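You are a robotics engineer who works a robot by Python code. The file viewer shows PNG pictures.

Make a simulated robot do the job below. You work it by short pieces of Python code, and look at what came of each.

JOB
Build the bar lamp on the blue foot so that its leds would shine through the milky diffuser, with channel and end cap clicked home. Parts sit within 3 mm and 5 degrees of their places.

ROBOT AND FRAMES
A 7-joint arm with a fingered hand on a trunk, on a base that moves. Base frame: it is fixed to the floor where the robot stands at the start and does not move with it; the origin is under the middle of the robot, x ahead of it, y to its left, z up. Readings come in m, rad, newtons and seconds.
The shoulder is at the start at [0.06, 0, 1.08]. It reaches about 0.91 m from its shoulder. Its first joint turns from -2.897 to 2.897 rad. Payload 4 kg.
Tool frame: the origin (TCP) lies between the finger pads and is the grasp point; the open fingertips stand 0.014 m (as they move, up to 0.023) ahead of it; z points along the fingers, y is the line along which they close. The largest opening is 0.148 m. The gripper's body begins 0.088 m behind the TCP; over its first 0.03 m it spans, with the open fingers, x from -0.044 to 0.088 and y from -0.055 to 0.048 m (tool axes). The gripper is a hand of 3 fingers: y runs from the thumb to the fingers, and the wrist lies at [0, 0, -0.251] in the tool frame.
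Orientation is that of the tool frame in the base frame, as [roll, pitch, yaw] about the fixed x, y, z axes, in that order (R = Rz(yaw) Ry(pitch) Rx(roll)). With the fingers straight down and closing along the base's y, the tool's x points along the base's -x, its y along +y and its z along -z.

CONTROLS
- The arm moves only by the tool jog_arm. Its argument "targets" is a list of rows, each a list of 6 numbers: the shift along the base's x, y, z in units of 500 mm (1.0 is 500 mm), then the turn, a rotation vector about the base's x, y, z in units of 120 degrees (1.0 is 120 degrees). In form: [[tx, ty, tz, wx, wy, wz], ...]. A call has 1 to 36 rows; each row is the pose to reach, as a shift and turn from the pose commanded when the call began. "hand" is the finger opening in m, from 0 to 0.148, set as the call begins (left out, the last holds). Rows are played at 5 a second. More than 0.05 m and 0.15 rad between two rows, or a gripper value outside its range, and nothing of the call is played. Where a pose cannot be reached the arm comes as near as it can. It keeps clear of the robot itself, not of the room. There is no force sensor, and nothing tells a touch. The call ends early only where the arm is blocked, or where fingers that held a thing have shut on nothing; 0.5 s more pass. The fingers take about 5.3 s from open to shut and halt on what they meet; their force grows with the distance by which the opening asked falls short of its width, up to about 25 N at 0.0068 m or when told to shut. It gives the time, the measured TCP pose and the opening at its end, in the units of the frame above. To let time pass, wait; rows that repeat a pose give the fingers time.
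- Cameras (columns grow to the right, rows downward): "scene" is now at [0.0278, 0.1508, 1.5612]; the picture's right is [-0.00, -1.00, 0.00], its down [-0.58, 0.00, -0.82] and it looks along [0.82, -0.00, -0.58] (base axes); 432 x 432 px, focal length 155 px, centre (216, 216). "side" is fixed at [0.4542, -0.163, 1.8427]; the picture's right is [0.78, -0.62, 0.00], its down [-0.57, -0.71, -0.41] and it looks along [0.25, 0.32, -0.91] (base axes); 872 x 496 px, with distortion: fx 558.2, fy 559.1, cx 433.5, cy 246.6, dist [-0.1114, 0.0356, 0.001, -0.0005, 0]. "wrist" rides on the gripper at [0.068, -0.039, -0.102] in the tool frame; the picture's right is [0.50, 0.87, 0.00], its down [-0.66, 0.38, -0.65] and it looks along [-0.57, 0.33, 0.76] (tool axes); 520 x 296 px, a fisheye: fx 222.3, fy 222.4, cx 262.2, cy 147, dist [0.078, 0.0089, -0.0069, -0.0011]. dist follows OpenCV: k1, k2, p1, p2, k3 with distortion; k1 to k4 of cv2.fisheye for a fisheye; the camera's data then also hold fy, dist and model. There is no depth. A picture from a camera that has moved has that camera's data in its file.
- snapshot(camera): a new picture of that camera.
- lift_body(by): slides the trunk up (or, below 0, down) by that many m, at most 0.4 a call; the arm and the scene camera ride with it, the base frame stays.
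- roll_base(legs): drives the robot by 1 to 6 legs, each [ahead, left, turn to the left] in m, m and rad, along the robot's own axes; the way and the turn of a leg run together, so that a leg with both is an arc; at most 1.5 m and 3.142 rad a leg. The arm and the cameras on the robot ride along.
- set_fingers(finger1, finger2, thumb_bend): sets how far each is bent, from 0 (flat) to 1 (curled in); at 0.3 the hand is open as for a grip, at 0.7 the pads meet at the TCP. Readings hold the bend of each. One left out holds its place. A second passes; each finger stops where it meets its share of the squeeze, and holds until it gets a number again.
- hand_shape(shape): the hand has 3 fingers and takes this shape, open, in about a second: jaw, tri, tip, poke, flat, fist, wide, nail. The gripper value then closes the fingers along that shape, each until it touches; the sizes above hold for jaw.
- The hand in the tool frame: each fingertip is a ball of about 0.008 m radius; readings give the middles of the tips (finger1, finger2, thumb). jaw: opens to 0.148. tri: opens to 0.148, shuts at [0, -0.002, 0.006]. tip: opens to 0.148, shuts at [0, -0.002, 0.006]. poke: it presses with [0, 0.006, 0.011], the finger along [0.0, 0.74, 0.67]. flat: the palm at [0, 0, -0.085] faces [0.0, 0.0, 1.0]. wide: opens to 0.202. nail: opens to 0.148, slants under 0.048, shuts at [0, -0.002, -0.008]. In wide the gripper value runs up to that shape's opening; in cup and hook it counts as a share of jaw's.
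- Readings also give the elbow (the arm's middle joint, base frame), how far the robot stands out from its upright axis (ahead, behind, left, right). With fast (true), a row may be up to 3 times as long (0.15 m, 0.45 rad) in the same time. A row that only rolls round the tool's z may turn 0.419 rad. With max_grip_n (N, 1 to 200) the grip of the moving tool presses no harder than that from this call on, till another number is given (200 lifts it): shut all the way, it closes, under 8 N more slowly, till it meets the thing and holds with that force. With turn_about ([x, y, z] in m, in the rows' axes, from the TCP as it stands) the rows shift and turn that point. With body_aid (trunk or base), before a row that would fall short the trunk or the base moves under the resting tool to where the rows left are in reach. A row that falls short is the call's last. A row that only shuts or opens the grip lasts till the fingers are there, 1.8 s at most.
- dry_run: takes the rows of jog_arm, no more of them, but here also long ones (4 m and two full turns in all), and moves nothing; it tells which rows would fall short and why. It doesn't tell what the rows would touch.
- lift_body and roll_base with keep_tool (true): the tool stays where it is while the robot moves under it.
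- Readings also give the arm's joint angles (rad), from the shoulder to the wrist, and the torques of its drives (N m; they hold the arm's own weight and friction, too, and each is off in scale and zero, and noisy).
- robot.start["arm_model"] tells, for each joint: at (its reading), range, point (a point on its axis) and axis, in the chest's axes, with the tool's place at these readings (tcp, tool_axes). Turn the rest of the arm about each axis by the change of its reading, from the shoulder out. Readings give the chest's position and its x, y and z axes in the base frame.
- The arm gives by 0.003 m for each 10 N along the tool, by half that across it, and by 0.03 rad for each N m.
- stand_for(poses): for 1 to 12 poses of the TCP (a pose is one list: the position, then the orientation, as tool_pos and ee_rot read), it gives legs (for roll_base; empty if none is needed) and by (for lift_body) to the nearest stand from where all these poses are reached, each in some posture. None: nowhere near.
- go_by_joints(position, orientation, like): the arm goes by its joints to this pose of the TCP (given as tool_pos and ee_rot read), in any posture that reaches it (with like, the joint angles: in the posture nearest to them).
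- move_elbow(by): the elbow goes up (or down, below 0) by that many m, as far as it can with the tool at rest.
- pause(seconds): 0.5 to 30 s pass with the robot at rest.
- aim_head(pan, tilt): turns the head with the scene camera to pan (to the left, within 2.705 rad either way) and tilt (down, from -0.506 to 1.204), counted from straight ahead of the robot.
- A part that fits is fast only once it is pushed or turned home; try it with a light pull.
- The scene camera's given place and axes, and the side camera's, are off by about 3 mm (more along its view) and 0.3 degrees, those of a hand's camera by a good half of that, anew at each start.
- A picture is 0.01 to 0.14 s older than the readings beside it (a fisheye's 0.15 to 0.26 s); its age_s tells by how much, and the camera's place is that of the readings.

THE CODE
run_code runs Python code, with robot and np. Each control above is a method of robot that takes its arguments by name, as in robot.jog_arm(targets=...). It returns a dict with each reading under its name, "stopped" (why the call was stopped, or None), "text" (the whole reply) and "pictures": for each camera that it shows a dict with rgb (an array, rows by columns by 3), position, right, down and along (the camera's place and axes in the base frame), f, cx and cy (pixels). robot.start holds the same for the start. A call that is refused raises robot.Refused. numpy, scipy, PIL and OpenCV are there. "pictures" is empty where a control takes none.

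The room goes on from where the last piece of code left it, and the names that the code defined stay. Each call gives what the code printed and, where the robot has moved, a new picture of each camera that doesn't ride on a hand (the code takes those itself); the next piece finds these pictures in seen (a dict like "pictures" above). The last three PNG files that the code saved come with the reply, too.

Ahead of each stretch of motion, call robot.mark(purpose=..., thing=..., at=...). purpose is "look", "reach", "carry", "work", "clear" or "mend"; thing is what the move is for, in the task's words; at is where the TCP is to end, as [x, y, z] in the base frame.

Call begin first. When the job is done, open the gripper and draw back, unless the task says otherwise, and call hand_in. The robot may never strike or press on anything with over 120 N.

Request:
begin()

```text
The code runs in /workdir/runs/start0.
time: 0.0
tool_pos: [0.2968, -0.1307, 1.0771]
ee_rot: [-3.141, 0.002, 3.141]
finger_gap: 0.1478
shape: jaw
bend: [0.3, 0.3, 0.3]
fingertips: [[0.071, 0.0413, 0.0064], [-0.0712, 0.0407, 0.0064], [-0.0006, -0.0821, 0.0062]]
joint angles: [0.145, -0.25, -0.298, 2.192, -0.079, 1.189, -1.977]
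joint torques: [-0.14, -3.68, 0.6, -6.13, -0.06, 0.11, 0.08]
elbow: [0.0103, -0.0029, 1.4139]
trunk travel left (down, up): [-0.515, 0.075]
robot x, y, heading: [0.0006, 0.0004, -0.002]
stands out: [0.379, 0.285, 0.329, 0.261]
chest position: [-0.0001, 0.0004, 1.0785]
chest axes: [[1.0, 0.0, 0.0], [0.0, 1.0, 0.0], [0.0, 0.0, 1.0]]
head pan, tilt: [-0.003, 0.616]
at 0 s; pictures: scene, side
```

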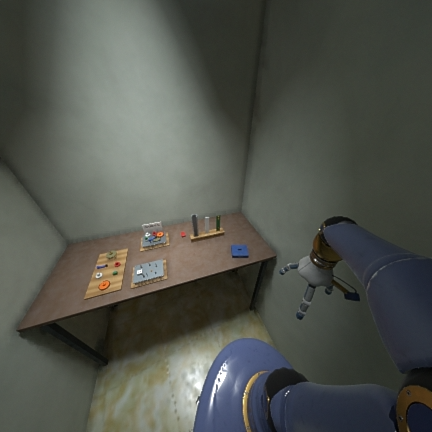

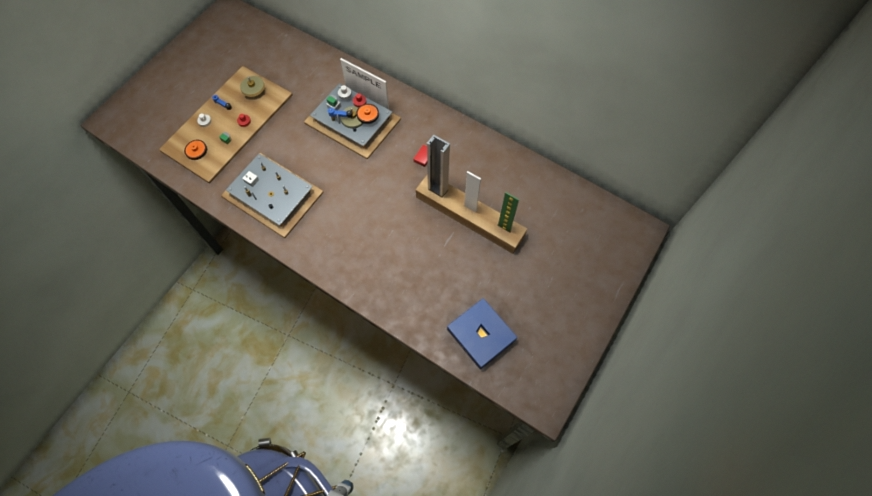

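```python
import cv2, json
from PIL import Image
print({k:v for k,v in robot.start.items() if k not in('pictures',)})
for k,p in robot.start['pictures'].items():
    print(k,{a:b for a,b in p.items() if a!='rgb'})
S=robot.start['pictures']
def crop(img,x0,y0,x1,y1,s,name):
    c=img[y0:y1,x0:x1]
    c=cv2.resize(c,None,fx=s,fy=s,interpolation=cv2.INTER_CUBIC)
    Image.fromarray(c).save(name)
crop(S['side']['rgb'],400,120,550,270,7,'a.png')
crop(S['side']['rgb'],430,285,540,385,8,'b.png')
crop(S['scene']['rgb'],170,200,270,270,10,'c.png')
```

```text
{'stopped': None, 'text': 'time: 0.0\ntool_pos: [0.2968, -0.1307, 1.0771]\nee_rot: [-3.141, 0.002, 3.141]\nfinger_gap: 0.1478\nshape: jaw\nbend: [0.3, 0.3, 0.3]\nfingertips: [[0.071, 0.0413, 0.0064], [-0.0712, 0.0407, 0.0064], [-0.0006, -0.0821, 0.0062]]\njoint angles: [0.145, -0.25, -0.298, 2.192, -0.079, 1.189, -1.977]\njoint torques: [-0.14, -3.68, 0.6, -6.13, -0.06, 0.11, 0.08]\nelbow: [0.0103, -0.0029, 1.4139]\ntrunk travel left (down, up): [-0.515, 0.075]\nrobot x, y, heading: [0.0006, 0.0004, -0.002]\nstands out: [0.379, 0.285, 0.329, 0.261]\nchest position: [-0.0001, 0.0004, 1.0785]\nchest axes: [[1.0, 0.0, 0.0], [0.0, 1.0, 0.0], [0.0, 0.0, 1.0]]\nhead pan, tilt: [-0.003, 0.616]', 'time': 0.0, 'tool_pos': [0.2968, -0.1307, 1.0771], 'ee_rot': [-3.141, 0.002, 3.141], 'finger_gap': 0.1478, 'shape': 'jaw', 'bend': [0.3, 0.3, 0.3], 'fingertips': [[0.071, 0.0413, 0.0064], [-0.0712, 0.0407, 0.0064], [-0.0006, -0.0821, 0.0062]], 'joint angles': [0.145, -0.25, -0.298, 2.192, -0.079, 1.189, -1.977], 'joint torques': [-0.14, -3.68, 0.6, -6.13, -0.06, 0.11, 0.08], 'elbow': [0.0103, -0.0029, 1.4139], 'trunk travel left (down, up)': [-0.515, 0.075], 'robot x, y, heading': [0.0006, 0.0004, -0.002], 'stands out': [0.379, 0.285, 0.329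, 0.261], 'chest position': [-0.0001, 0.0004, 1.0785], 'chest axes': [[1.0, 0.0, 0.0], [0.0, 1.0, 0.0], [0.0, 0.0, 1.0]], 'head pan, tilt': [-0.003, 0.616], 'arm_model': {'at': [0.14573, -0.24906, -0.29932, 2.19301, -0.07854, 1.18822, -1.97763], 'range': [[-2.86234, 2.86234], [-1.46608, 2.05949], [-2.56563, 2.56563], [0.03491, 2.56563], [-2.86234, 2.86234], [-2.00713, 2.00713], [-3.00197, 3.00197]], 'point': [[0.06, 0.0, -0.1617], [0.06, 0.0, 0.0002], [0.0354, 0.0036, 0.0981], [0.0098, -0.0036, 0.335], [0.1093, -0.0496, 0.3301], [0.2967, -0.1303, 0.248], [0.2967, -0.1303, 0.178]], 'axis': [[0.0, 0.0, -1.0], [0.1452, 0.9894, 0.0], [-0.2439, 0.0358, 0.9691], [0.4215, 0.9039, 0.0727], [0.8519, -0.3672, -0.3734], [0.3958, 0.9183, 0.0], [0.0, 0.0, -1.0]], 'slides': [False, False, False, False, False, False, False], 'tcp': [0.2967, -0.1303, -0.0027], 'tool_axes': [[-1.0, 0.0, 0.0], [0.0, 1.0, 0.0], [0.0, 0.0, -1.0]]}}
scene {'position': array([0.0278, 0.1508, 1.5612]), 'right': array([-0.003, -1.   ,  0.   ]), 'down': array([-0.5784,  0.0017, -0.8158]), 'along': array([ 0.8158, -0.0024, -0.5784]), 'f': 155.0, 'cx': 216.0, 'cy': 216.0, 'age_s': 0.036}
wrist {'position': array([ 0.2286, -0.1683,  1.1775]), 'right': array([-4.988e-01,  8.667e-01,  6.000e-04]), 'down': array([0.6567, 0.3774, 0.6529]), 'along': array([ 0.5657,  0.326 , -0.7575]), 'f': 222.3, 'cx': 262.2, 'cy': 147.0, 'fy': 222.4, 'dist': array([ 0.078 ,  0.0089, -0.0069, -0.0011]), 'model': 'fisheye', 'age_s': 0.181}
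side {'position': array([ 0.4542, -0.163 ,  1.8427]), 'right': array([ 0.7824, -0.6227,  0.    ]), 'down': array([-0.569 , -0.7149, -0.4065]), 'along': array([ 0.2531,  0.318 , -0.9137]), 'f': 558.2, 'cx': 433.5, 'cy': 246.6, 'fy': 559.1, 'dist': array([-0.1114,  0.0356,  0.001 , -0.0005,  0.    ]), 'model': 'radial', 'age_s': 0.047}
at 0 s; pictures: a.png, b.png, c.png
```

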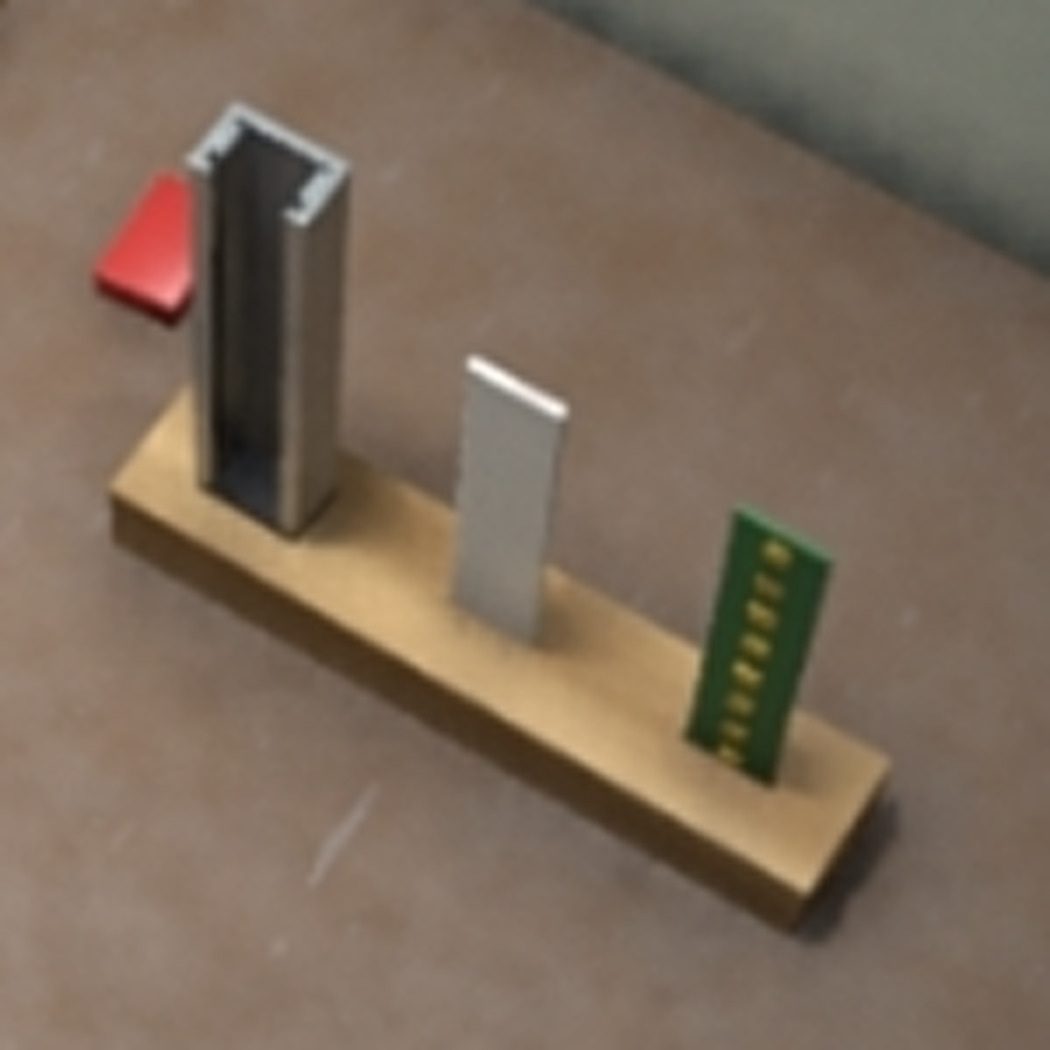

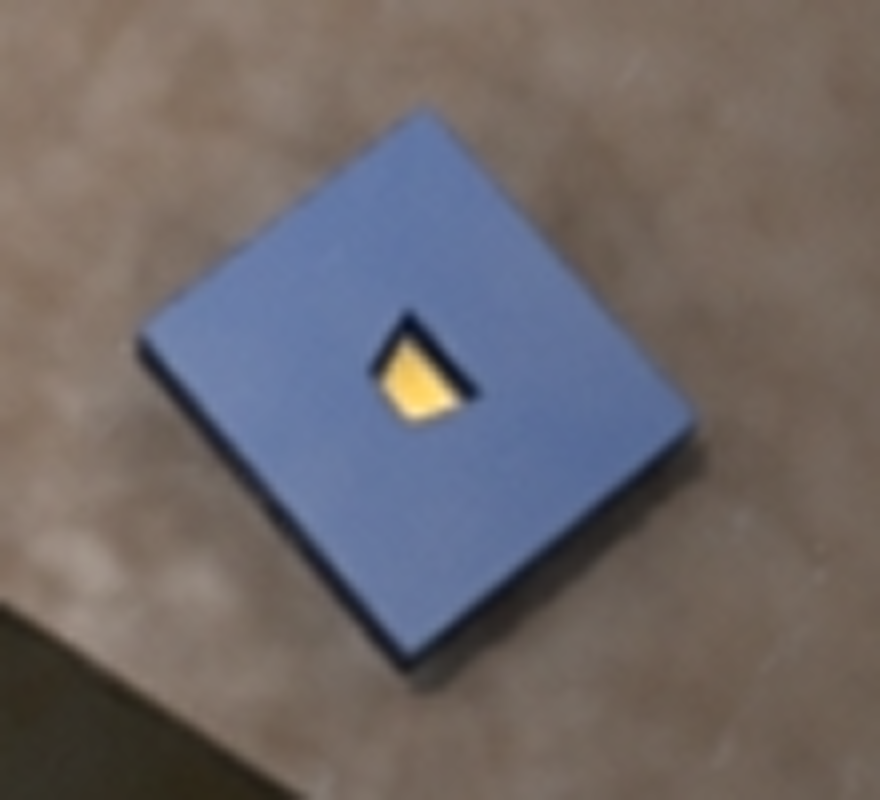

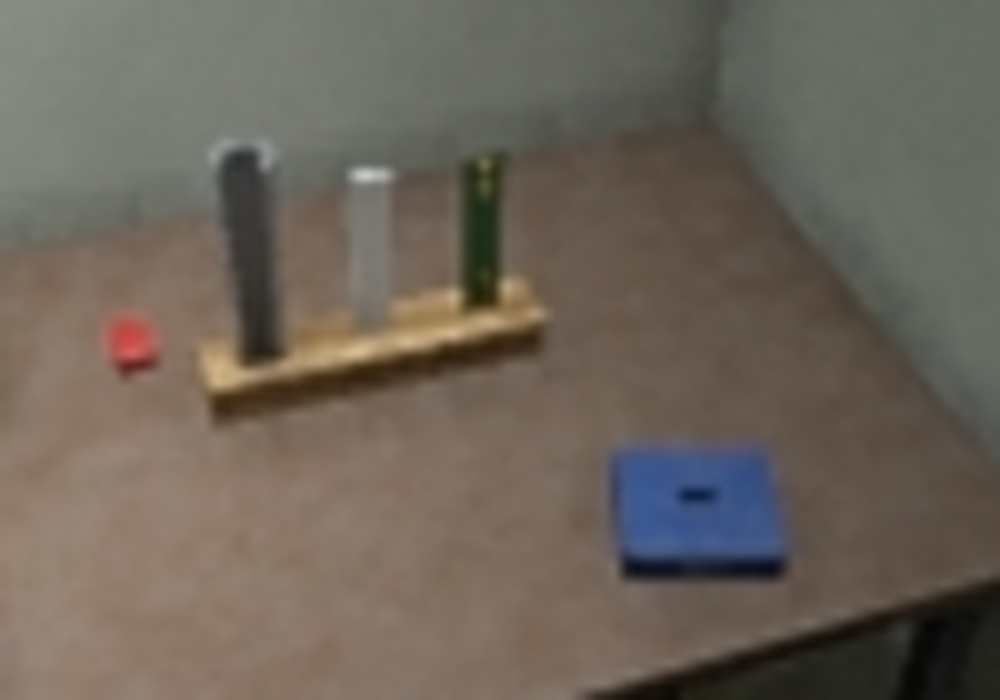

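```python
from scipy.spatial.transform import Rotation as Rot
from scipy.optimize import least_squares
np.set_printoptions(precision=4,suppress=True,linewidth=160)
def KD(p):
    K=np.array([[p['f'],0,p['cx']],[0,p.get('fy',p['f']),p['cy']],[0,0,1.]])
    return K,np.array(p.get('dist',np.zeros(5)),float)
def Rc(p):
    M=np.array([p['right'],p['down'],p['along']],float).T
    u,s,vt=np.linalg.svd(M); return u@vt
def ray(p,uv):
    K,D=KD(p); a=np.array(uv,float).reshape(-1,1,2)
    if p.get('model')=='fisheye': n=cv2.fisheye.undistortPoints(a,K,D.reshape(4,1))
    else: n=cv2.undistortPointsIter(a,K,D,None,None,(3,100,1e-10))
    n=n.reshape(-1,2); d=np.c_[n,np.ones(len(n))]@Rc(p).T
    d/=np.linalg.norm(d,axis=1)[:,None]
    return d if np.ndim(uv)>1 else d[0]
def proj(p,X):
    K,D=KD(p); Xc=(np.atleast_2d(X)-np.array(p['position']))@Rc(p)
    if p.get('model')=='fisheye':
        r=np.hypot(Xc[:,0],Xc[:,1]); th=np.arctan2(r,Xc[:,2])
        td=th*(1+D[0]*th**2+D[1]*th**4+D[2]*th**6+D[3]*th**8)
        s=td/np.maximum(r,1e-12)
        uv=np.c_[K[0,0]*Xc[:,0]*s+K[0,2],K[1,1]*Xc[:,1]*s+K[1,2]]
    else:
        uv=cv2.projectPoints(Xc.reshape(-1,1,3),np.zeros(3),np.zeros(3),K,D)[0].reshape(-1,2)
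    return uv if np.ndim(X)>1 else uv[0]
def onz(p,uv,z):
    d=ray(p,uv); o=np.array(p['position'])
    if d.ndim==1: return o+d*(z-o[2])/d[2]
    return o+d*((z-o[2])/d[:,2])[:,None]
def tri(obs):
    A=np.zeros((3,3));b=np.zeros(3)
    for p,uv in obs:
        d=ray(p,uv);M=np.eye(3)-np.outer(d,d);A+=M;b+=M@np.array(p['position'])
    X=np.linalg.solve(A,b)
    return X,[np.round(proj(p,X)-uv,2) for p,uv in obs]
def un(x,y,x0,y0,s): return np.array([x0+(x+.5)/s-.5,y0+(y+.5)/s-.5])
A=lambda x,y:un(x,y,400,120,7); B=lambda x,y:un(x,y,430,285,8); C=lambda x,y:un(x,y,170,200,10)
sd,sc=S['side'],S['scene']
for n,a,c in [('foot FL',B(425,103),C(615,447)),('foot FR',B(700,420),C(772,447)),('foot NR',B(408,655),C(788,555)),('foot NL',B(137,335),C(622,558)),
 ('hole',B(420,372),C(698,496)),
 ('rack NL',A(110,490),C(210,390)),('rack NR',A(805,895),C(549,315)),('rack FR',A(890,762),C(525,280)),
 ('diff top',A(518,386),C(371,175)),('led top',A(785,535),C(484,155)),('ch FL',A(238,103),C(218,145)),('ch NR',A(302,222),C(272,167)),
 ('table FR',(669,226),C(712,122)),('table NR',(556,441),(277,254.5)),('table NL',(82,125),(17,329))]:
    print(n,tri([(sd,a),(sc,c)]))
Image.fromarray(S['wrist']['rgb']).save('a.png')
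```

```text
foot FL (array([0.7436, 0.0496, 0.8273]), [array([-0.14, -0.66]), array([0.17, 0.1 ])])
foot FR (array([ 0.7422, -0.0511,  0.8293]), [array([-0.01, -0.07]), array([0.02, 0.01])])
foot NR (array([ 0.6552, -0.0485,  0.8251]), [array([-0.16, -0.98]), array([0.27, 0.15])])
foot NL (array([0.6555, 0.0509, 0.8215]), [array([-0.29, -1.52]), array([0.42, 0.25])])
hole (array([0.7   , 0.0004, 0.828 ]), [array([-0.2 , -1.08]), array([0.29, 0.17])])
rack NL (array([0.7853, 0.3154, 0.8371]), [array([-0.57, -1.79]), array([0.49, 0.31])])
rack NR (array([0.8561, 0.0868, 0.8424]), [array([-0.29, -1.16]), array([0.29, 0.17])])
rack FR (array([0.9057, 0.1032, 0.8343]), [array([-0.09, -0.38]), array([0.09, 0.06])])
diff top (array([0.8408, 0.2071, 0.9752]), [array([-0.32, -1.08]), array([0.26, 0.17])])
led top (array([0.8678, 0.1331, 0.9716]), [array([-0.4 , -1.44]), array([0.34, 0.22])])
ch FL (array([0.8228, 0.3008, 1.0116]), [array([-0.29, -0.85]), array([0.21, 0.15])])
ch NR (array([0.8181, 0.2681, 0.9985]), [array([-0.17, -0.51]), array([0.13, 0.09])])
table FR (array([ 1.1654, -0.0725,  0.7993]), [array([-0.16, -0.65]), array([0.14, 0.08])])
table NR (array([ 0.678 , -0.2345,  0.8031]), [array([-0.13, -0.98]), array([0.27, 0.13])])
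table NL (array([0.2848, 0.9761, 0.8005]), [array([-1.21, -1.58]), array([1.3 , 0.29])])
at 0 s; pictures: a.png
```

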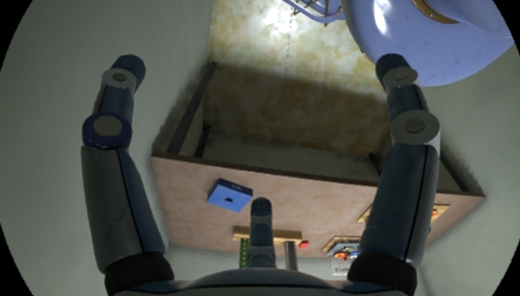

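```python
def snap(cam,n=1):
    ps=[robot.snapshot(camera=cam) for i in range(n)]
    p=dict(ps[-1]['pictures'][cam])
    p['avg']=np.mean([q['pictures'][cam]['rgb'].astype(np.float32) for q in ps],axis=0)
    p['rgb']=np.clip(p['avg']+.5,0,255).astype(np.uint8)
    p['rd']={k:v for k,v in ps[-1].items() if k not in('pictures','text')}
    return p
import time
t=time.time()
sd0=snap('side',8); print(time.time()-t, sd0['rd']['time'], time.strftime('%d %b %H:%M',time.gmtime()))
print(np.std(sd0['avg']-sd['rgb']))
def crop(img,x0,y0,x1,y1,s,name,gamma=1.0,interp=cv2.INTER_CUBIC):
    c=img[y0:y1,x0:x1].astype(np.float32)
    c=cv2.resize(c,None,fx=s,fy=s,interpolation=interp)
    c=(np.clip(c/255,0,1)**gamma*255).astype(np.uint8)
    if name: Image.fromarray(c).save(name)
    return c
crop(sd0['avg'],408,128,458,178,20,'a.png',0.8,cv2.INTER_LANCZOS4)
crop(sd0['avg'],468,318,498,346,30,'b.png',0.8,cv2.INTER_LANCZOS4)
w0=snap('wrist',6)
crop(w0['avg'],195,170,325,280,8,'c.png',0.8)
print(onz(sd,[B(408,308),B(482,396),B(415,423),B(368,372)],0.825))
print(onz(sd,[B(425,103),B(700,420),B(408,655),B(137,335)],0.825))
```

```text
Traceback (most recent call last):
  File "code3", line 11, in <module>
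    sd0=snap('side',8); print(time.time()-t, sd0['rd']['time'], time.strftime('%d %b %H:%M',time.gmtime()))
                                             ~~~~~~~~~^^^^^^^^
KeyError: 'time'
at 0 s; pictures: none, as the robot has not moved
```

```python
print(sd0['rd'])
print(np.std(sd0['avg']-sd['rgb']))
def crop(img,x0,y0,x1,y1,s,name,gamma=1.0,interp=cv2.INTER_CUBIC):
    c=img[y0:y1,x0:x1].astype(np.float32)
    c=cv2.resize(c,None,fx=s,fy=s,interpolation=interp)
    c=(np.clip(c/255,0,1)**gamma*255).astype(np.uint8)
    if name: Image.fromarray(c).save(name)
    return c
crop(sd0['avg'],408,128,458,178,20,'a.png',0.8,cv2.INTER_LANCZOS4)
crop(sd0['avg'],468,318,498,346,30,'b.png',0.8,cv2.INTER_LANCZOS4)
w0=snap('wrist',6)
crop(w0['avg'],195,170,325,280,8,'c.png',0.8)
print(onz(sd,[B(408,308),B(482,396),B(415,423),B(368,372)],0.825))
print(onz(sd,[B(425,103),B(700,420),B(408,655),B(137,335)],0.825))
```

```text
{'stopped': None, 'taken': ''}
0.859168
[[ 0.7075  0.0127  0.825 ]
 [ 0.7072 -0.0144  0.825 ]
 [ 0.6908 -0.0095  0.825 ]
 [ 0.6901  0.0067  0.825 ]]
[[ 0.7436  0.0489  0.825 ]
 [ 0.7433 -0.0508  0.825 ]
 [ 0.6543 -0.05    0.825 ]
 [ 0.6534  0.0475  0.825 ]]
at 0 s; pictures: a.png, b.png, c.png
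```

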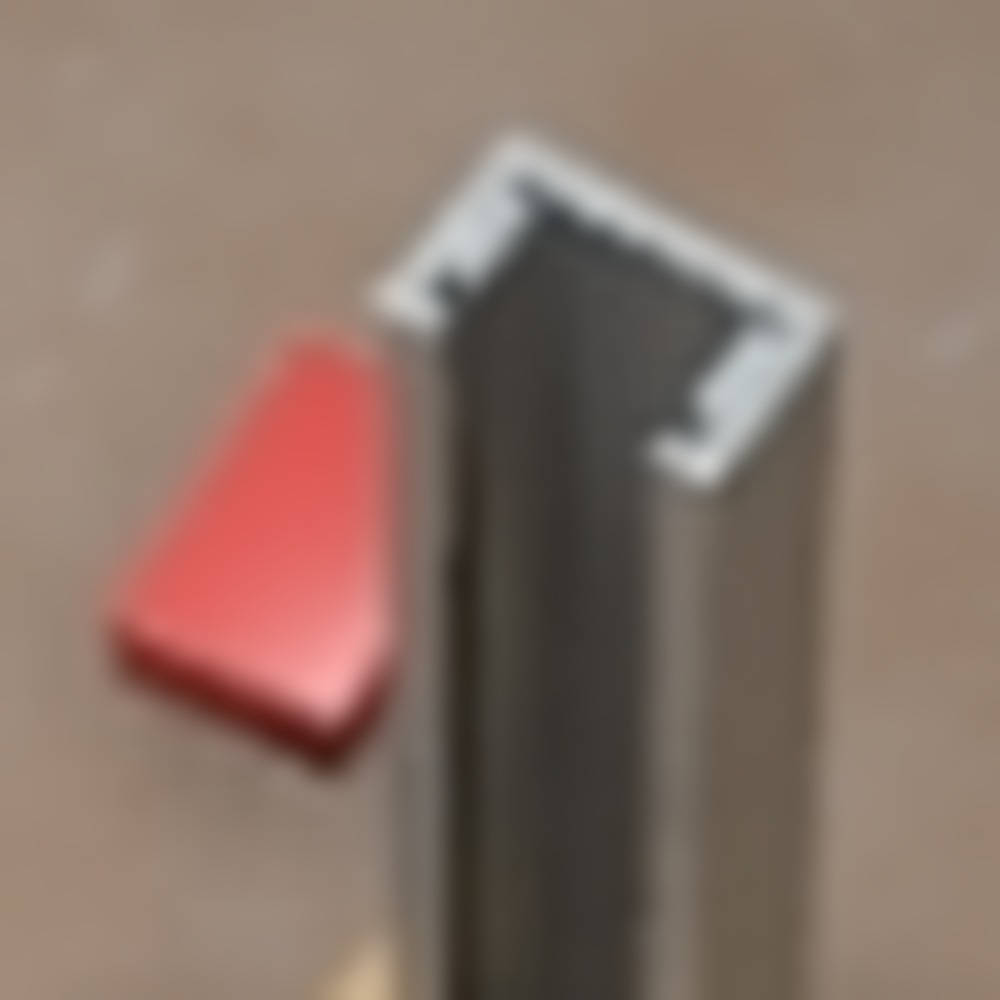

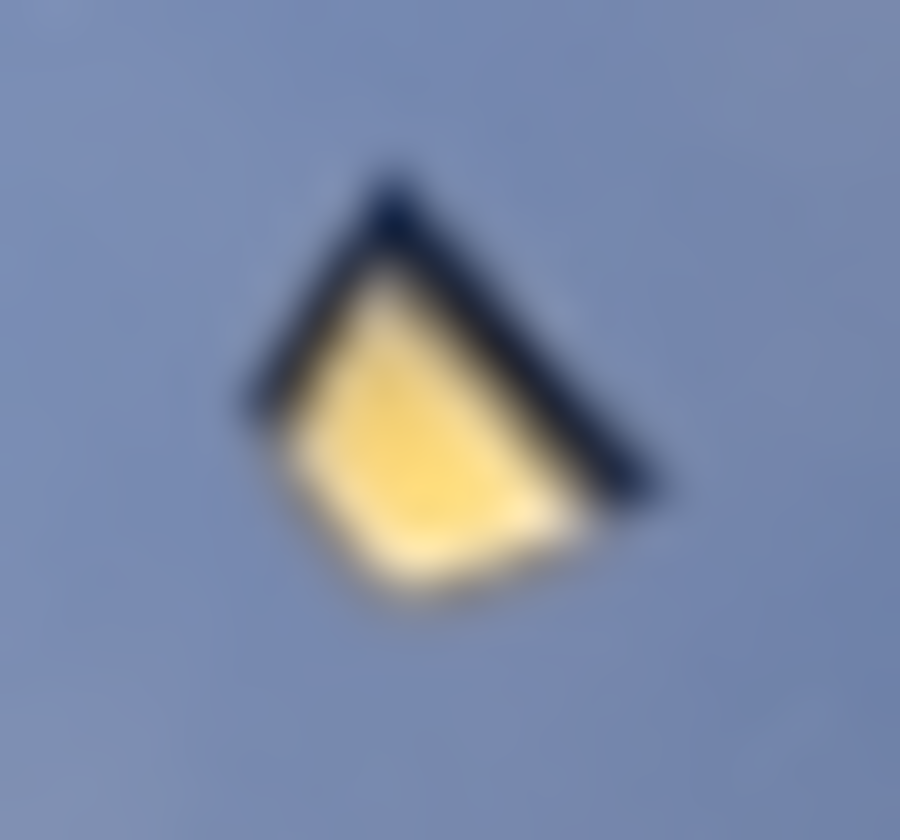

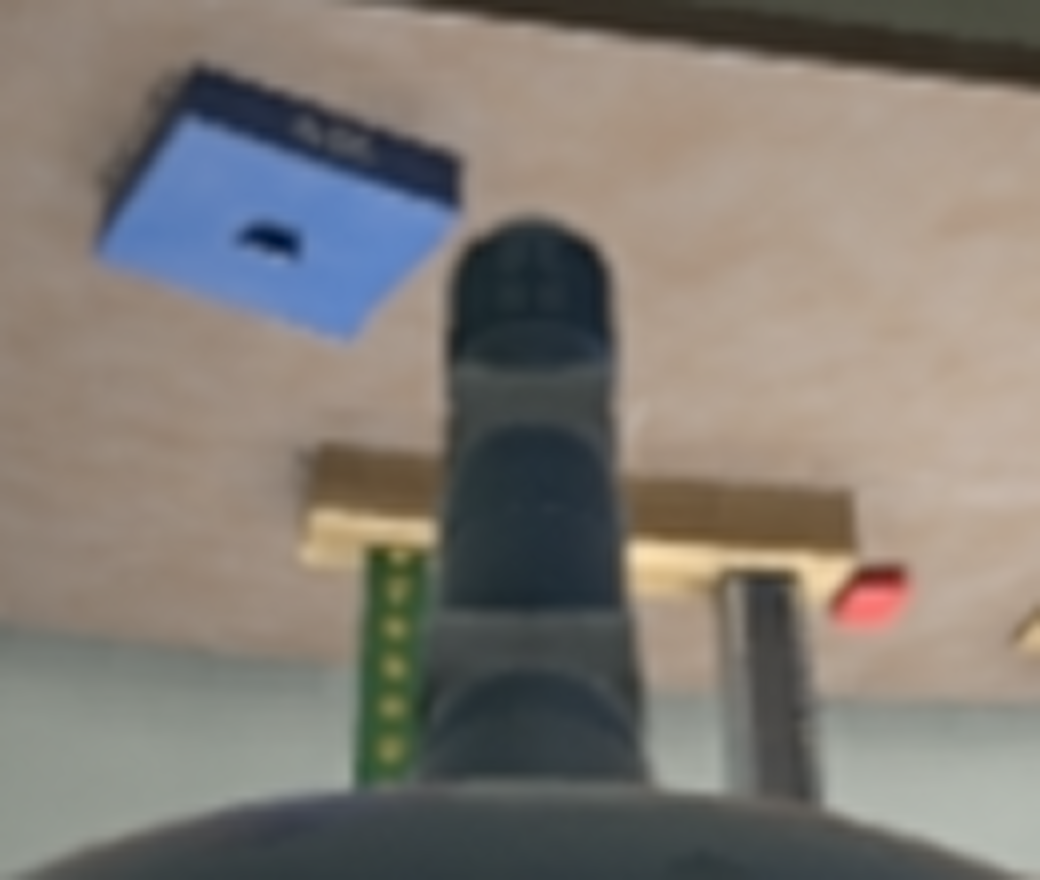

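```python
D=lambda x,y:un(x,y,408,128,20)
ct=onz(sd,[D(515,128),D(845,312),D(712,495),D(368,302)],1.0); print(ct, np.linalg.norm(np.roll(ct,-1,0)-ct,axis=1), ct.mean(0))
W=lambda x,y:un(x,y,195,170,8)
print('cap',tri([(sd,D(335,722)),(w0,W(850,590))]),tri([(sd,D(108,625)),(w0,W(910,590))]))
print(onz(sd,[D(108,625),D(335,722),D(305,320)],0.815))
for n,a,c in [('foot FL',B(425,103),W(355,342)),('foot FR',B(700,420),W(97,252)),('foot NR',B(408,655),W(187,112)),('foot NL',B(137,335),W(462,212)),('rack NR',A(805,895),W(308,510)),('rack NL',A(110,490),W(858,557))]:
    print(n,tri([(sd,a),(w0,c)]))
def Rtool(psi):  # azimuth of tool y, degrees; fingers down
    a=np.radians(psi); y=np.array([np.cos(a),np.sin(a),0]); z=np.array([0,0,-1.]); return np.c_[np.cross(y,z),y,z]
def eul(R): return list(Rot.from_matrix(R).as_euler('xyz'))
poses=[[0.82,0.285,1.06]+eul(Rtool(78)),[0.70,0,0.97]+eul(Rtool(60)),[0.868,0.133,1.05]+eul(Rtool(18)),[0.70,0,1.18]+eul(Rtool(0)),[0.84,0.38,0.815]+eul(Rtool(100)),[0.84,0.38,0.95]+eul(Rtool(100))]
print(robot.stand_for(poses=[[float(v) for v in p] for p in poses]))
crop(w0['avg'],0,0,520,296,3,'c.png',0.6)
crop(S['scene']['rgb'],150,200,432,432,4,'b.png',0.8)
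```

```text
[[0.8273 0.3064 1.    ]
 [0.8381 0.272  1.    ]
 [0.8163 0.2642 1.    ]
 [0.805  0.2998 1.    ]] [0.036  0.0232 0.0373 0.0233] [0.8217 0.2856 1.    ]
cap (array([0.848 , 0.3607, 0.8113]), [array([0.92, 0.33]), array([0.55, 0.06])]) (array([0.8359, 0.3867, 0.8113]), [array([0.53, 0.17]), array([0.31, 0.03])])
[[0.8339 0.3858 0.815 ]
 [0.8455 0.3607 0.815 ]
 [0.8751 0.4038 0.815 ]]
foot FL (array([0.7438, 0.0497, 0.8239]), [array([-0.26, -0.16]), array([-0.2 , -0.04])])
foot FR (array([ 0.7445, -0.05  ,  0.8209]), [array([-0.11, -0.09]), array([-0.09, -0.02])])
foot NR (array([ 0.6552, -0.0503,  0.8212]), [array([0.29, 0.24]), array([0.26, 0.07])])
foot NL (array([0.6539, 0.0472, 0.8235]), [array([0.27, 0.16]), array([0.22, 0.04])])
rack NR (array([0.8594, 0.0858, 0.8321]), [array([0.62, 0.39]), array([0.43, 0.09])])
rack NL (array([0.7862, 0.3134, 0.8307]), [array([0.47, 0.16]), array([0.29, 0.03])])
{'stopped': None, 'text': 'legs: [[0.375, 0.075, 0.0]]\nby: 0.0', 'legs': [[0.375, 0.075, 0.0]], 'by': 0.0, 'pictures': {}}
at 0 s; pictures: scene, side, c.png, b.png
```

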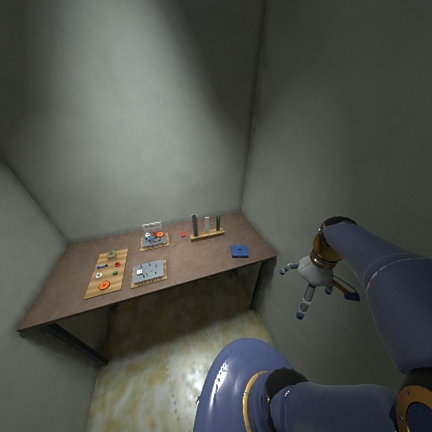

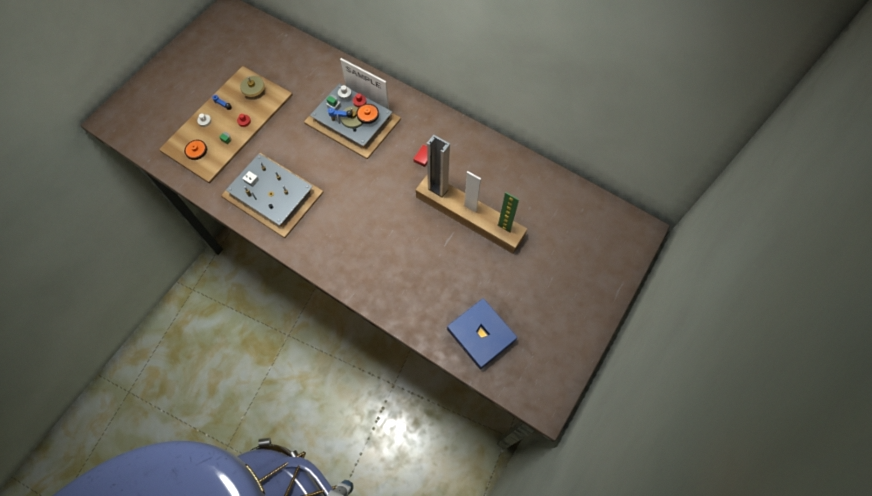

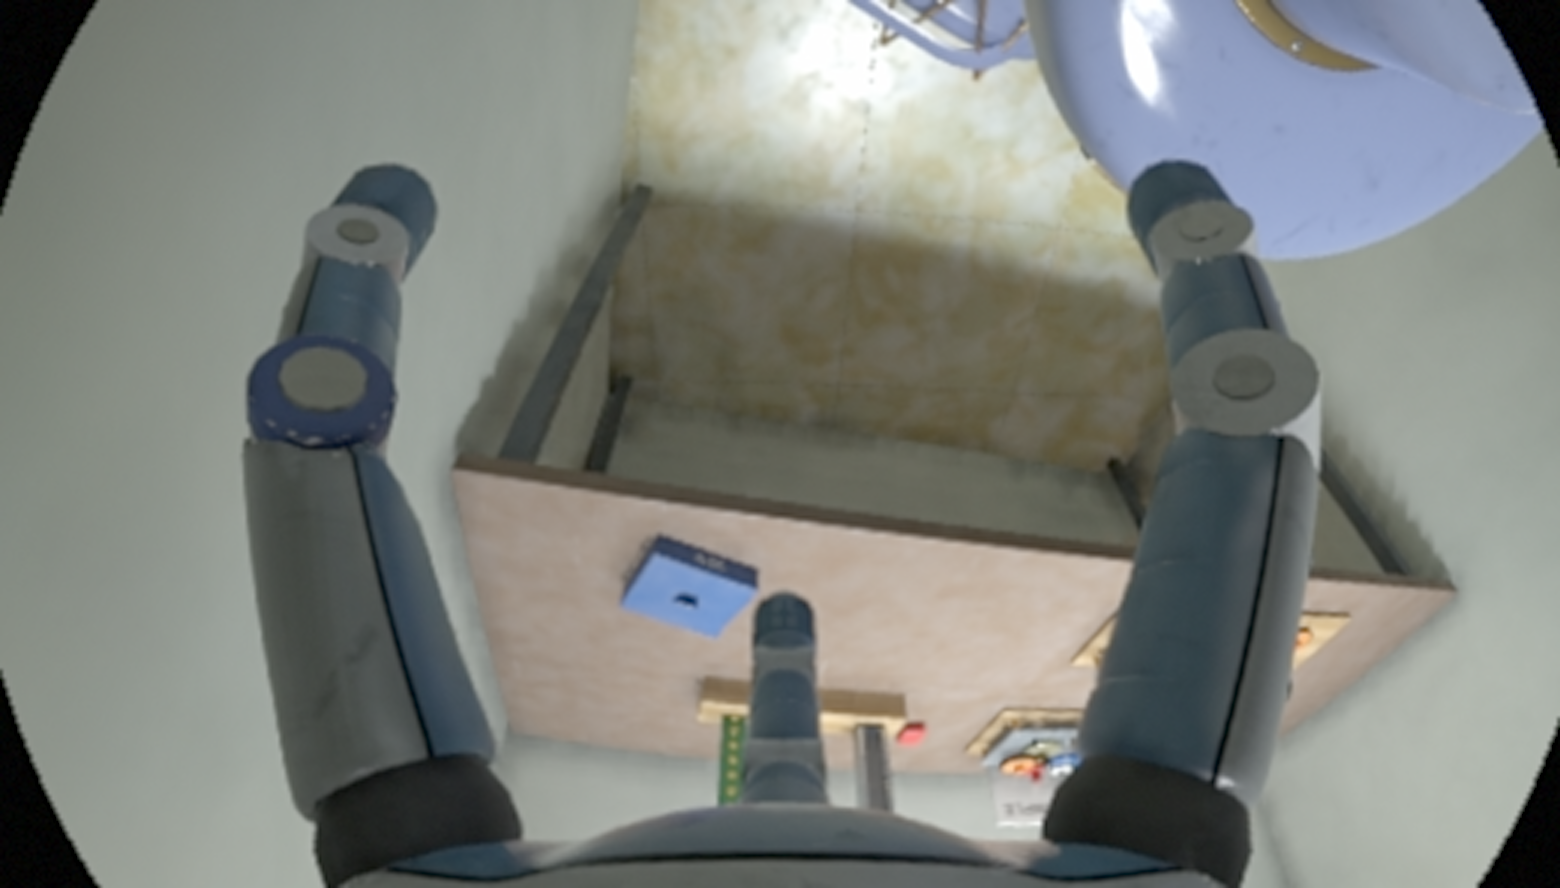

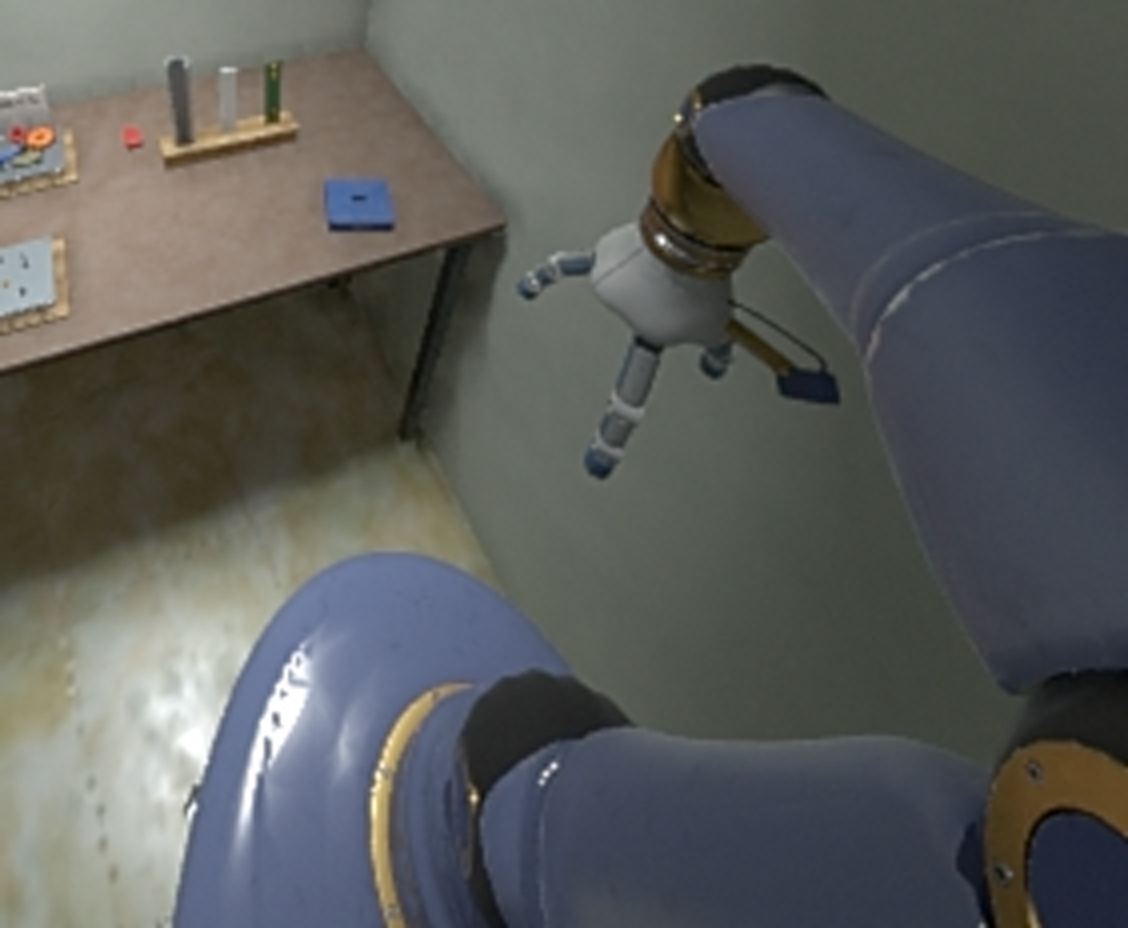

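```python
robot.mark(purpose="reach",thing="channel",at=[0.577,0.01,1.077])
r=robot.roll_base(legs=[[0.28,0.14,0.0]])
print(r['text'])
w1=snap('wrist',4); w1['tool']=(r['tool_pos'],r['ee_rot']); w0['tool']=(robot.start['tool_pos'],robot.start['ee_rot'])
sc1=snap('scene',4)
crop(w1['avg'],0,0,520,296,3,'c.png',0.8)
def T_of(r): return np.array(r['tool_pos']),Rot.from_euler('xyz',r['ee_rot']).as_matrix()
for w,rr in((w0,robot.start),(w1,r)):
    p,R=T_of(rr); print(R.T@(w['position']-p)); print(R.T@Rc(w))
```

```text
time: 2.7
tool_pos: [0.5768, 0.0078, 1.0766]
ee_rot: [-3.141, 0.002, 3.136]
finger_gap: 0.1478
shape: jaw
bend: [0.3, 0.3, 0.3]
fingertips: [[0.071, 0.0413, 0.0064], [-0.0712, 0.0407, 0.0064], [-0.0006, -0.0821, 0.0062]]
joint angles: [0.145, -0.25, -0.298, 2.192, -0.079, 1.189, -1.977]
joint torques: [-0.01, -3.55, 0.66, -6.04, -0.1, 0.16, 0.11]
elbow: [0.2897, 0.1379, 1.4152]
trunk travel left (down, up): [-0.515, 0.075]
robot x, y, heading: [0.2822, 0.1382, -0.004]
stands out: [0.38, 0.334, 0.329, 0.303]
chest position: [0.2804, 0.1398, 1.0807]
chest axes: [[1.0, -0.0045, -0.0003], [0.0045, 1.0, -0.0001], [0.0003, 0.0001, 1.0]]
head pan, tilt: [-0.003, 0.616]
[ 0.068  -0.0377 -0.1005]
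[[ 0.4993 -0.6578 -0.564 ]
 [ 0.8664  0.3775  0.3268]
 [-0.0021 -0.6518  0.7584]]
[ 0.0673 -0.0385 -0.1026]
[[ 0.5015 -0.657  -0.5629]
 [ 0.8652  0.3778  0.3298]
 [-0.004  -0.6524  0.7578]]
at 3 s; pictures: scene, side, c.png
```

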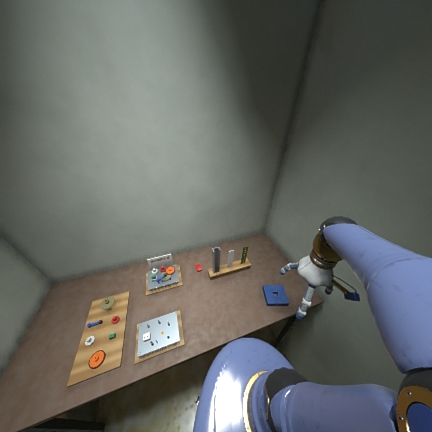

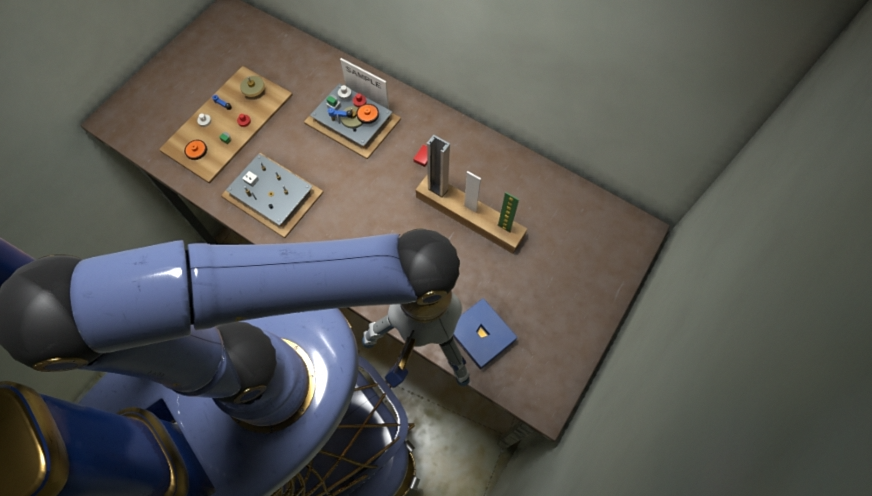

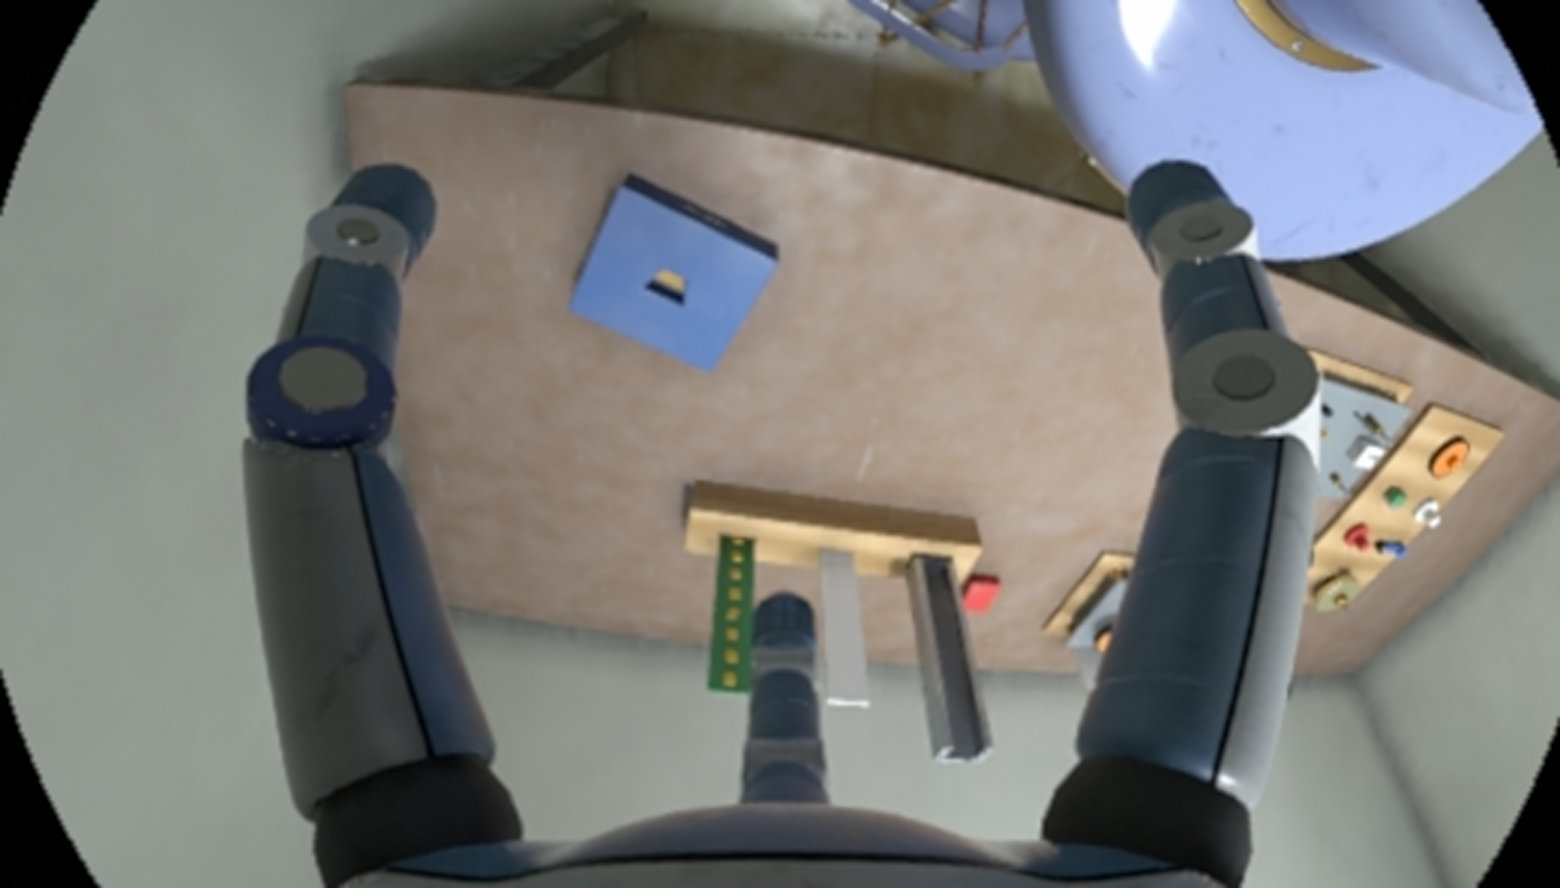

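```python
cmd={'p':np.array([0.5768,0.0078,1.0768]),'R':Rtool(90-0.25)}
LOG=[]
def rows_for(path):
    return [[float(v) for v in np.r_[(p-cmd['p'])/0.5,Rot.from_matrix(R@cmd['R'].T).as_rotvec()/np.radians(120)]] for p,R in path]
def line(p1,R1=None,step=0.04,astep=0.12,n=None,via=None):
    p0,R0=cmd['p'],cmd['R']; p1=np.array(p1,float); R1=R0 if R1 is None else R1
    rv=Rot.from_matrix(R1@R0.T).as_rotvec()
    P=np.array([p0]+[np.array(v,float) for v in (via or [])]+[p1])
    from scipy.special import comb
    u=np.linspace(0,1,400); k=len(P)-1
    Cv=sum(comb(k,i)*(u**i*(1-u)**(k-i))[:,None]*P[i] for i in range(k+1))
    s=np.r_[0,np.cumsum(np.linalg.norm(np.diff(Cv,axis=0),axis=1))]; L=s[-1]
    m=n or int(max(1,np.ceil(L/step),np.ceil(np.linalg.norm(rv)/astep)))
    w=np.ones(m) if (n or m<3) else np.r_[0.5,np.ones(m-1),0.5]
    f=np.cumsum(w)/w.sum()
    return [((np.array([np.interp(t*L,s,Cv[:,j]) for j in range(3)]) if L>1e-9 else p1),Rot.from_rotvec(rv*t).as_matrix()@R0) for t in f]
def play(path,show=True,**kw):
    global r
    r=robot.jog_arm(targets=rows_for(path),**kw)
    cmd['p'],cmd['R']=path[-1][0].copy(),path[-1][1].copy()
    p,R=T_of(r); LOG.append((dict(cmd),{k:v for k,v in r.items() if k!='pictures'}))
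    if show: print('t',r['time'],'stopped',r['stopped'],'cmd',cmd['p'],'err mm',np.round((p-cmd['p'])*1e3,1),'deg',np.round(np.degrees(Rot.from_matrix(R@cmd['R'].T).as_rotvec()),2),'gap',r['finger_gap'],'\n q',r['joint angles'],'tau',r['joint torques'],'\n tips',r['fingertips'],'bend',r['bend'],'trunk',r['trunk travel left (down, up)'])
    if r['stopped']: print(r['text'])
    return r
PIC={}
def look(name,n=4,side=False):
    w=snap('wrist',n); w['cmd']=dict(cmd); w['r']={k:v for k,v in r.items() if k!='pictures'}; PIC[name]=w
    print(name,'cam in cmd tool',cmd['R'].T@(w['position']-cmd['p']),np.degrees(Rot.from_matrix(cmd['R'].T@Rc(w)).as_rotvec()))
    if side: PIC[name+'s']=snap('side',n)
    return w
PIC.update(w0=w0,w1=w1,sd0=sd0,sc1=sc1)
path=line([0.775,0.245,1.07],Rtool(78))
print(robot.dry_run(targets=rows_for(path))['text'])
robot.mark(purpose="reach",thing="channel",at=[0.818,0.284,0.98])
play(path,hand=0.08)
w=look('w2'); crop(w['avg'],0,0,520,296,3,'c.png',0.8);
```

```text
every row is in reach
fingertips at the last pose, as now bent (base frame): [[0.714, 0.3, 1.064], [0.852, 0.27, 1.064], [0.757, 0.165, 1.064]]
t 4.9 stopped None cmd [0.775 0.245 1.07 ] err mm [-1.5  1.8  1. ] deg [-0.13  0.38 -0.01] gap 0.0801 
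 q [-0.185, 0.284, 0.079, 1.62, -0.026, 1.243, -1.096] tau [0.02, -12.11, 0.52, -5.97, -0.01, 0.11, 0.03] 
 tips [[0.0409, 0.0247, 0.0055], [-0.0421, 0.0247, 0.0069], [0.0002, -0.0483, 0.0057]] bend [0.48, 0.48, 0.48] trunk [-0.515, 0.075]
w2 cam in cmd tool [ 0.0703 -0.0367 -0.1031] [-36.7169 -21.2792  57.4417]
at 5 s; pictures: scene, side, c.png
```

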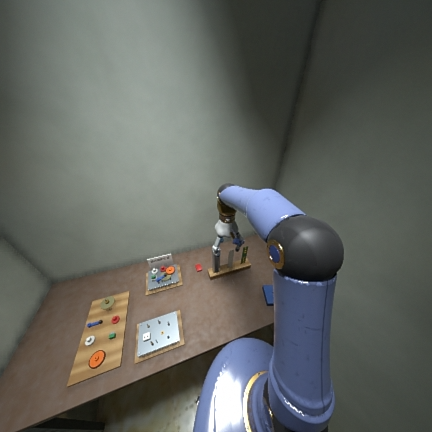

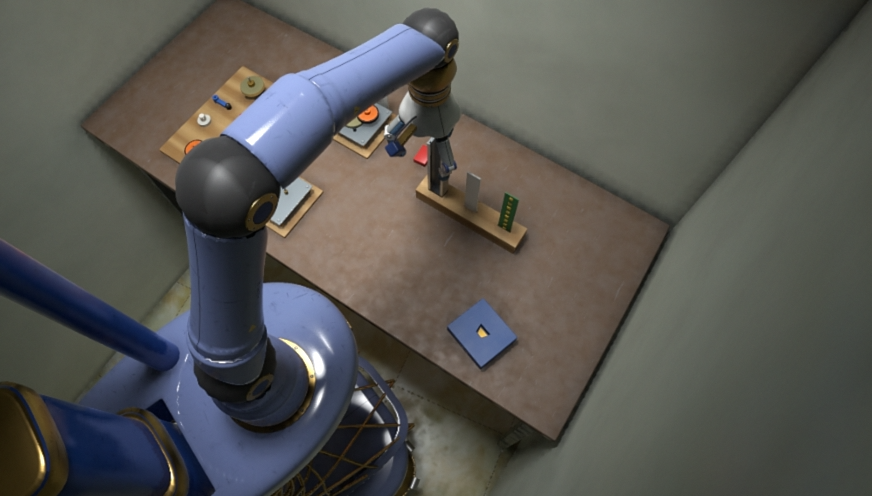

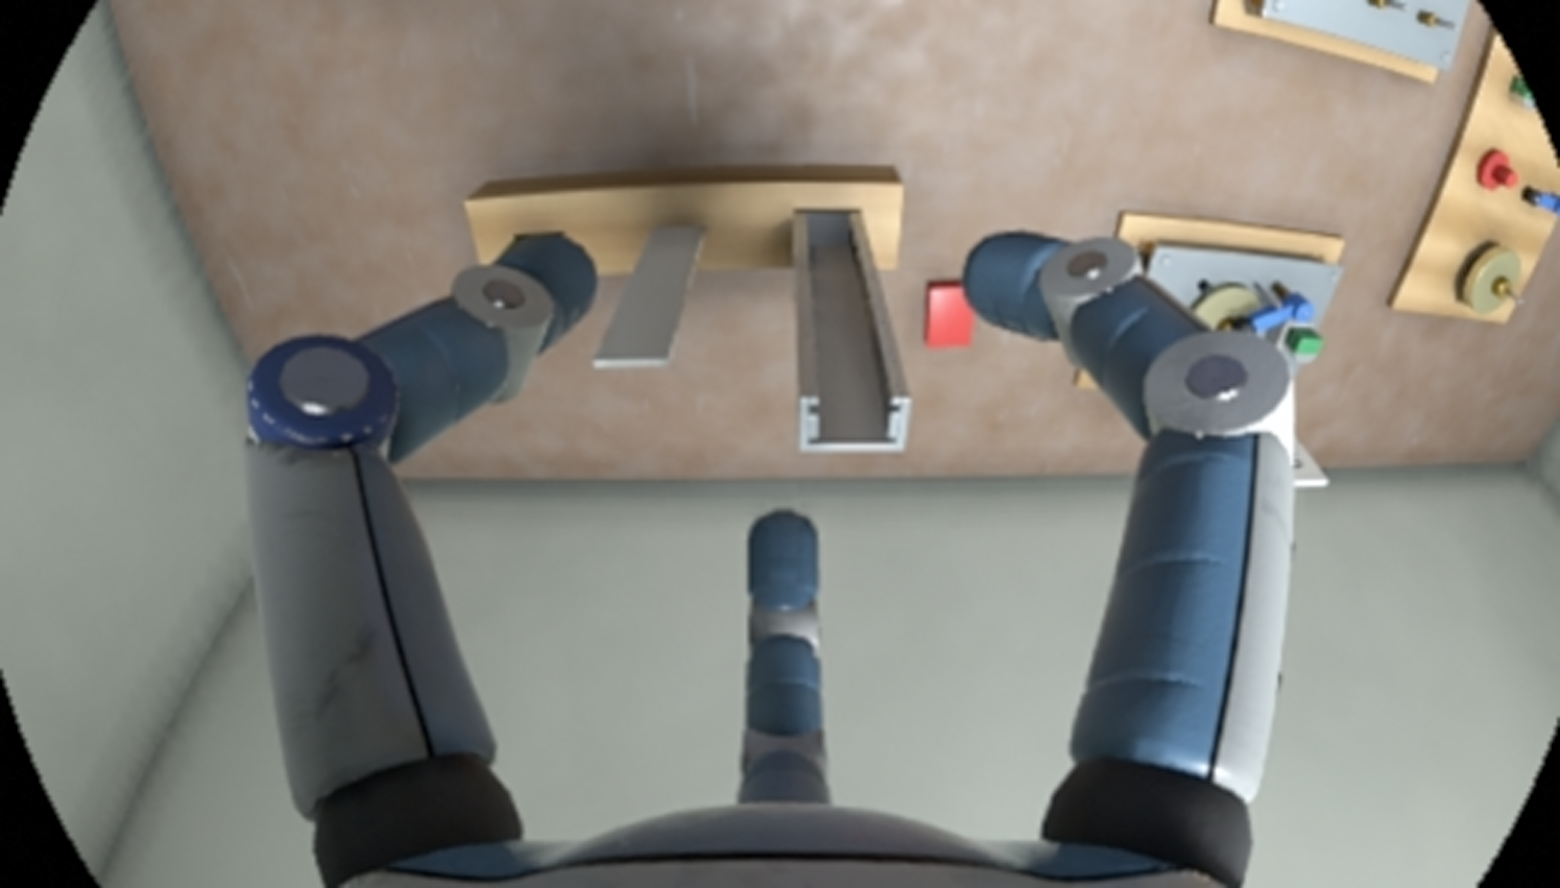

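```python
w2=PIC['w2']
crop(w2['avg'],255,60,335,160,11,'a.png',0.9);
crop(w1['avg'],222,155,342,260,10,'b.png',0.9);
crop(w2['avg'],150,50,250,130,11,'c.png',0.9);
```

```text
at 5 s; pictures: a.png, b.png, c.png
```

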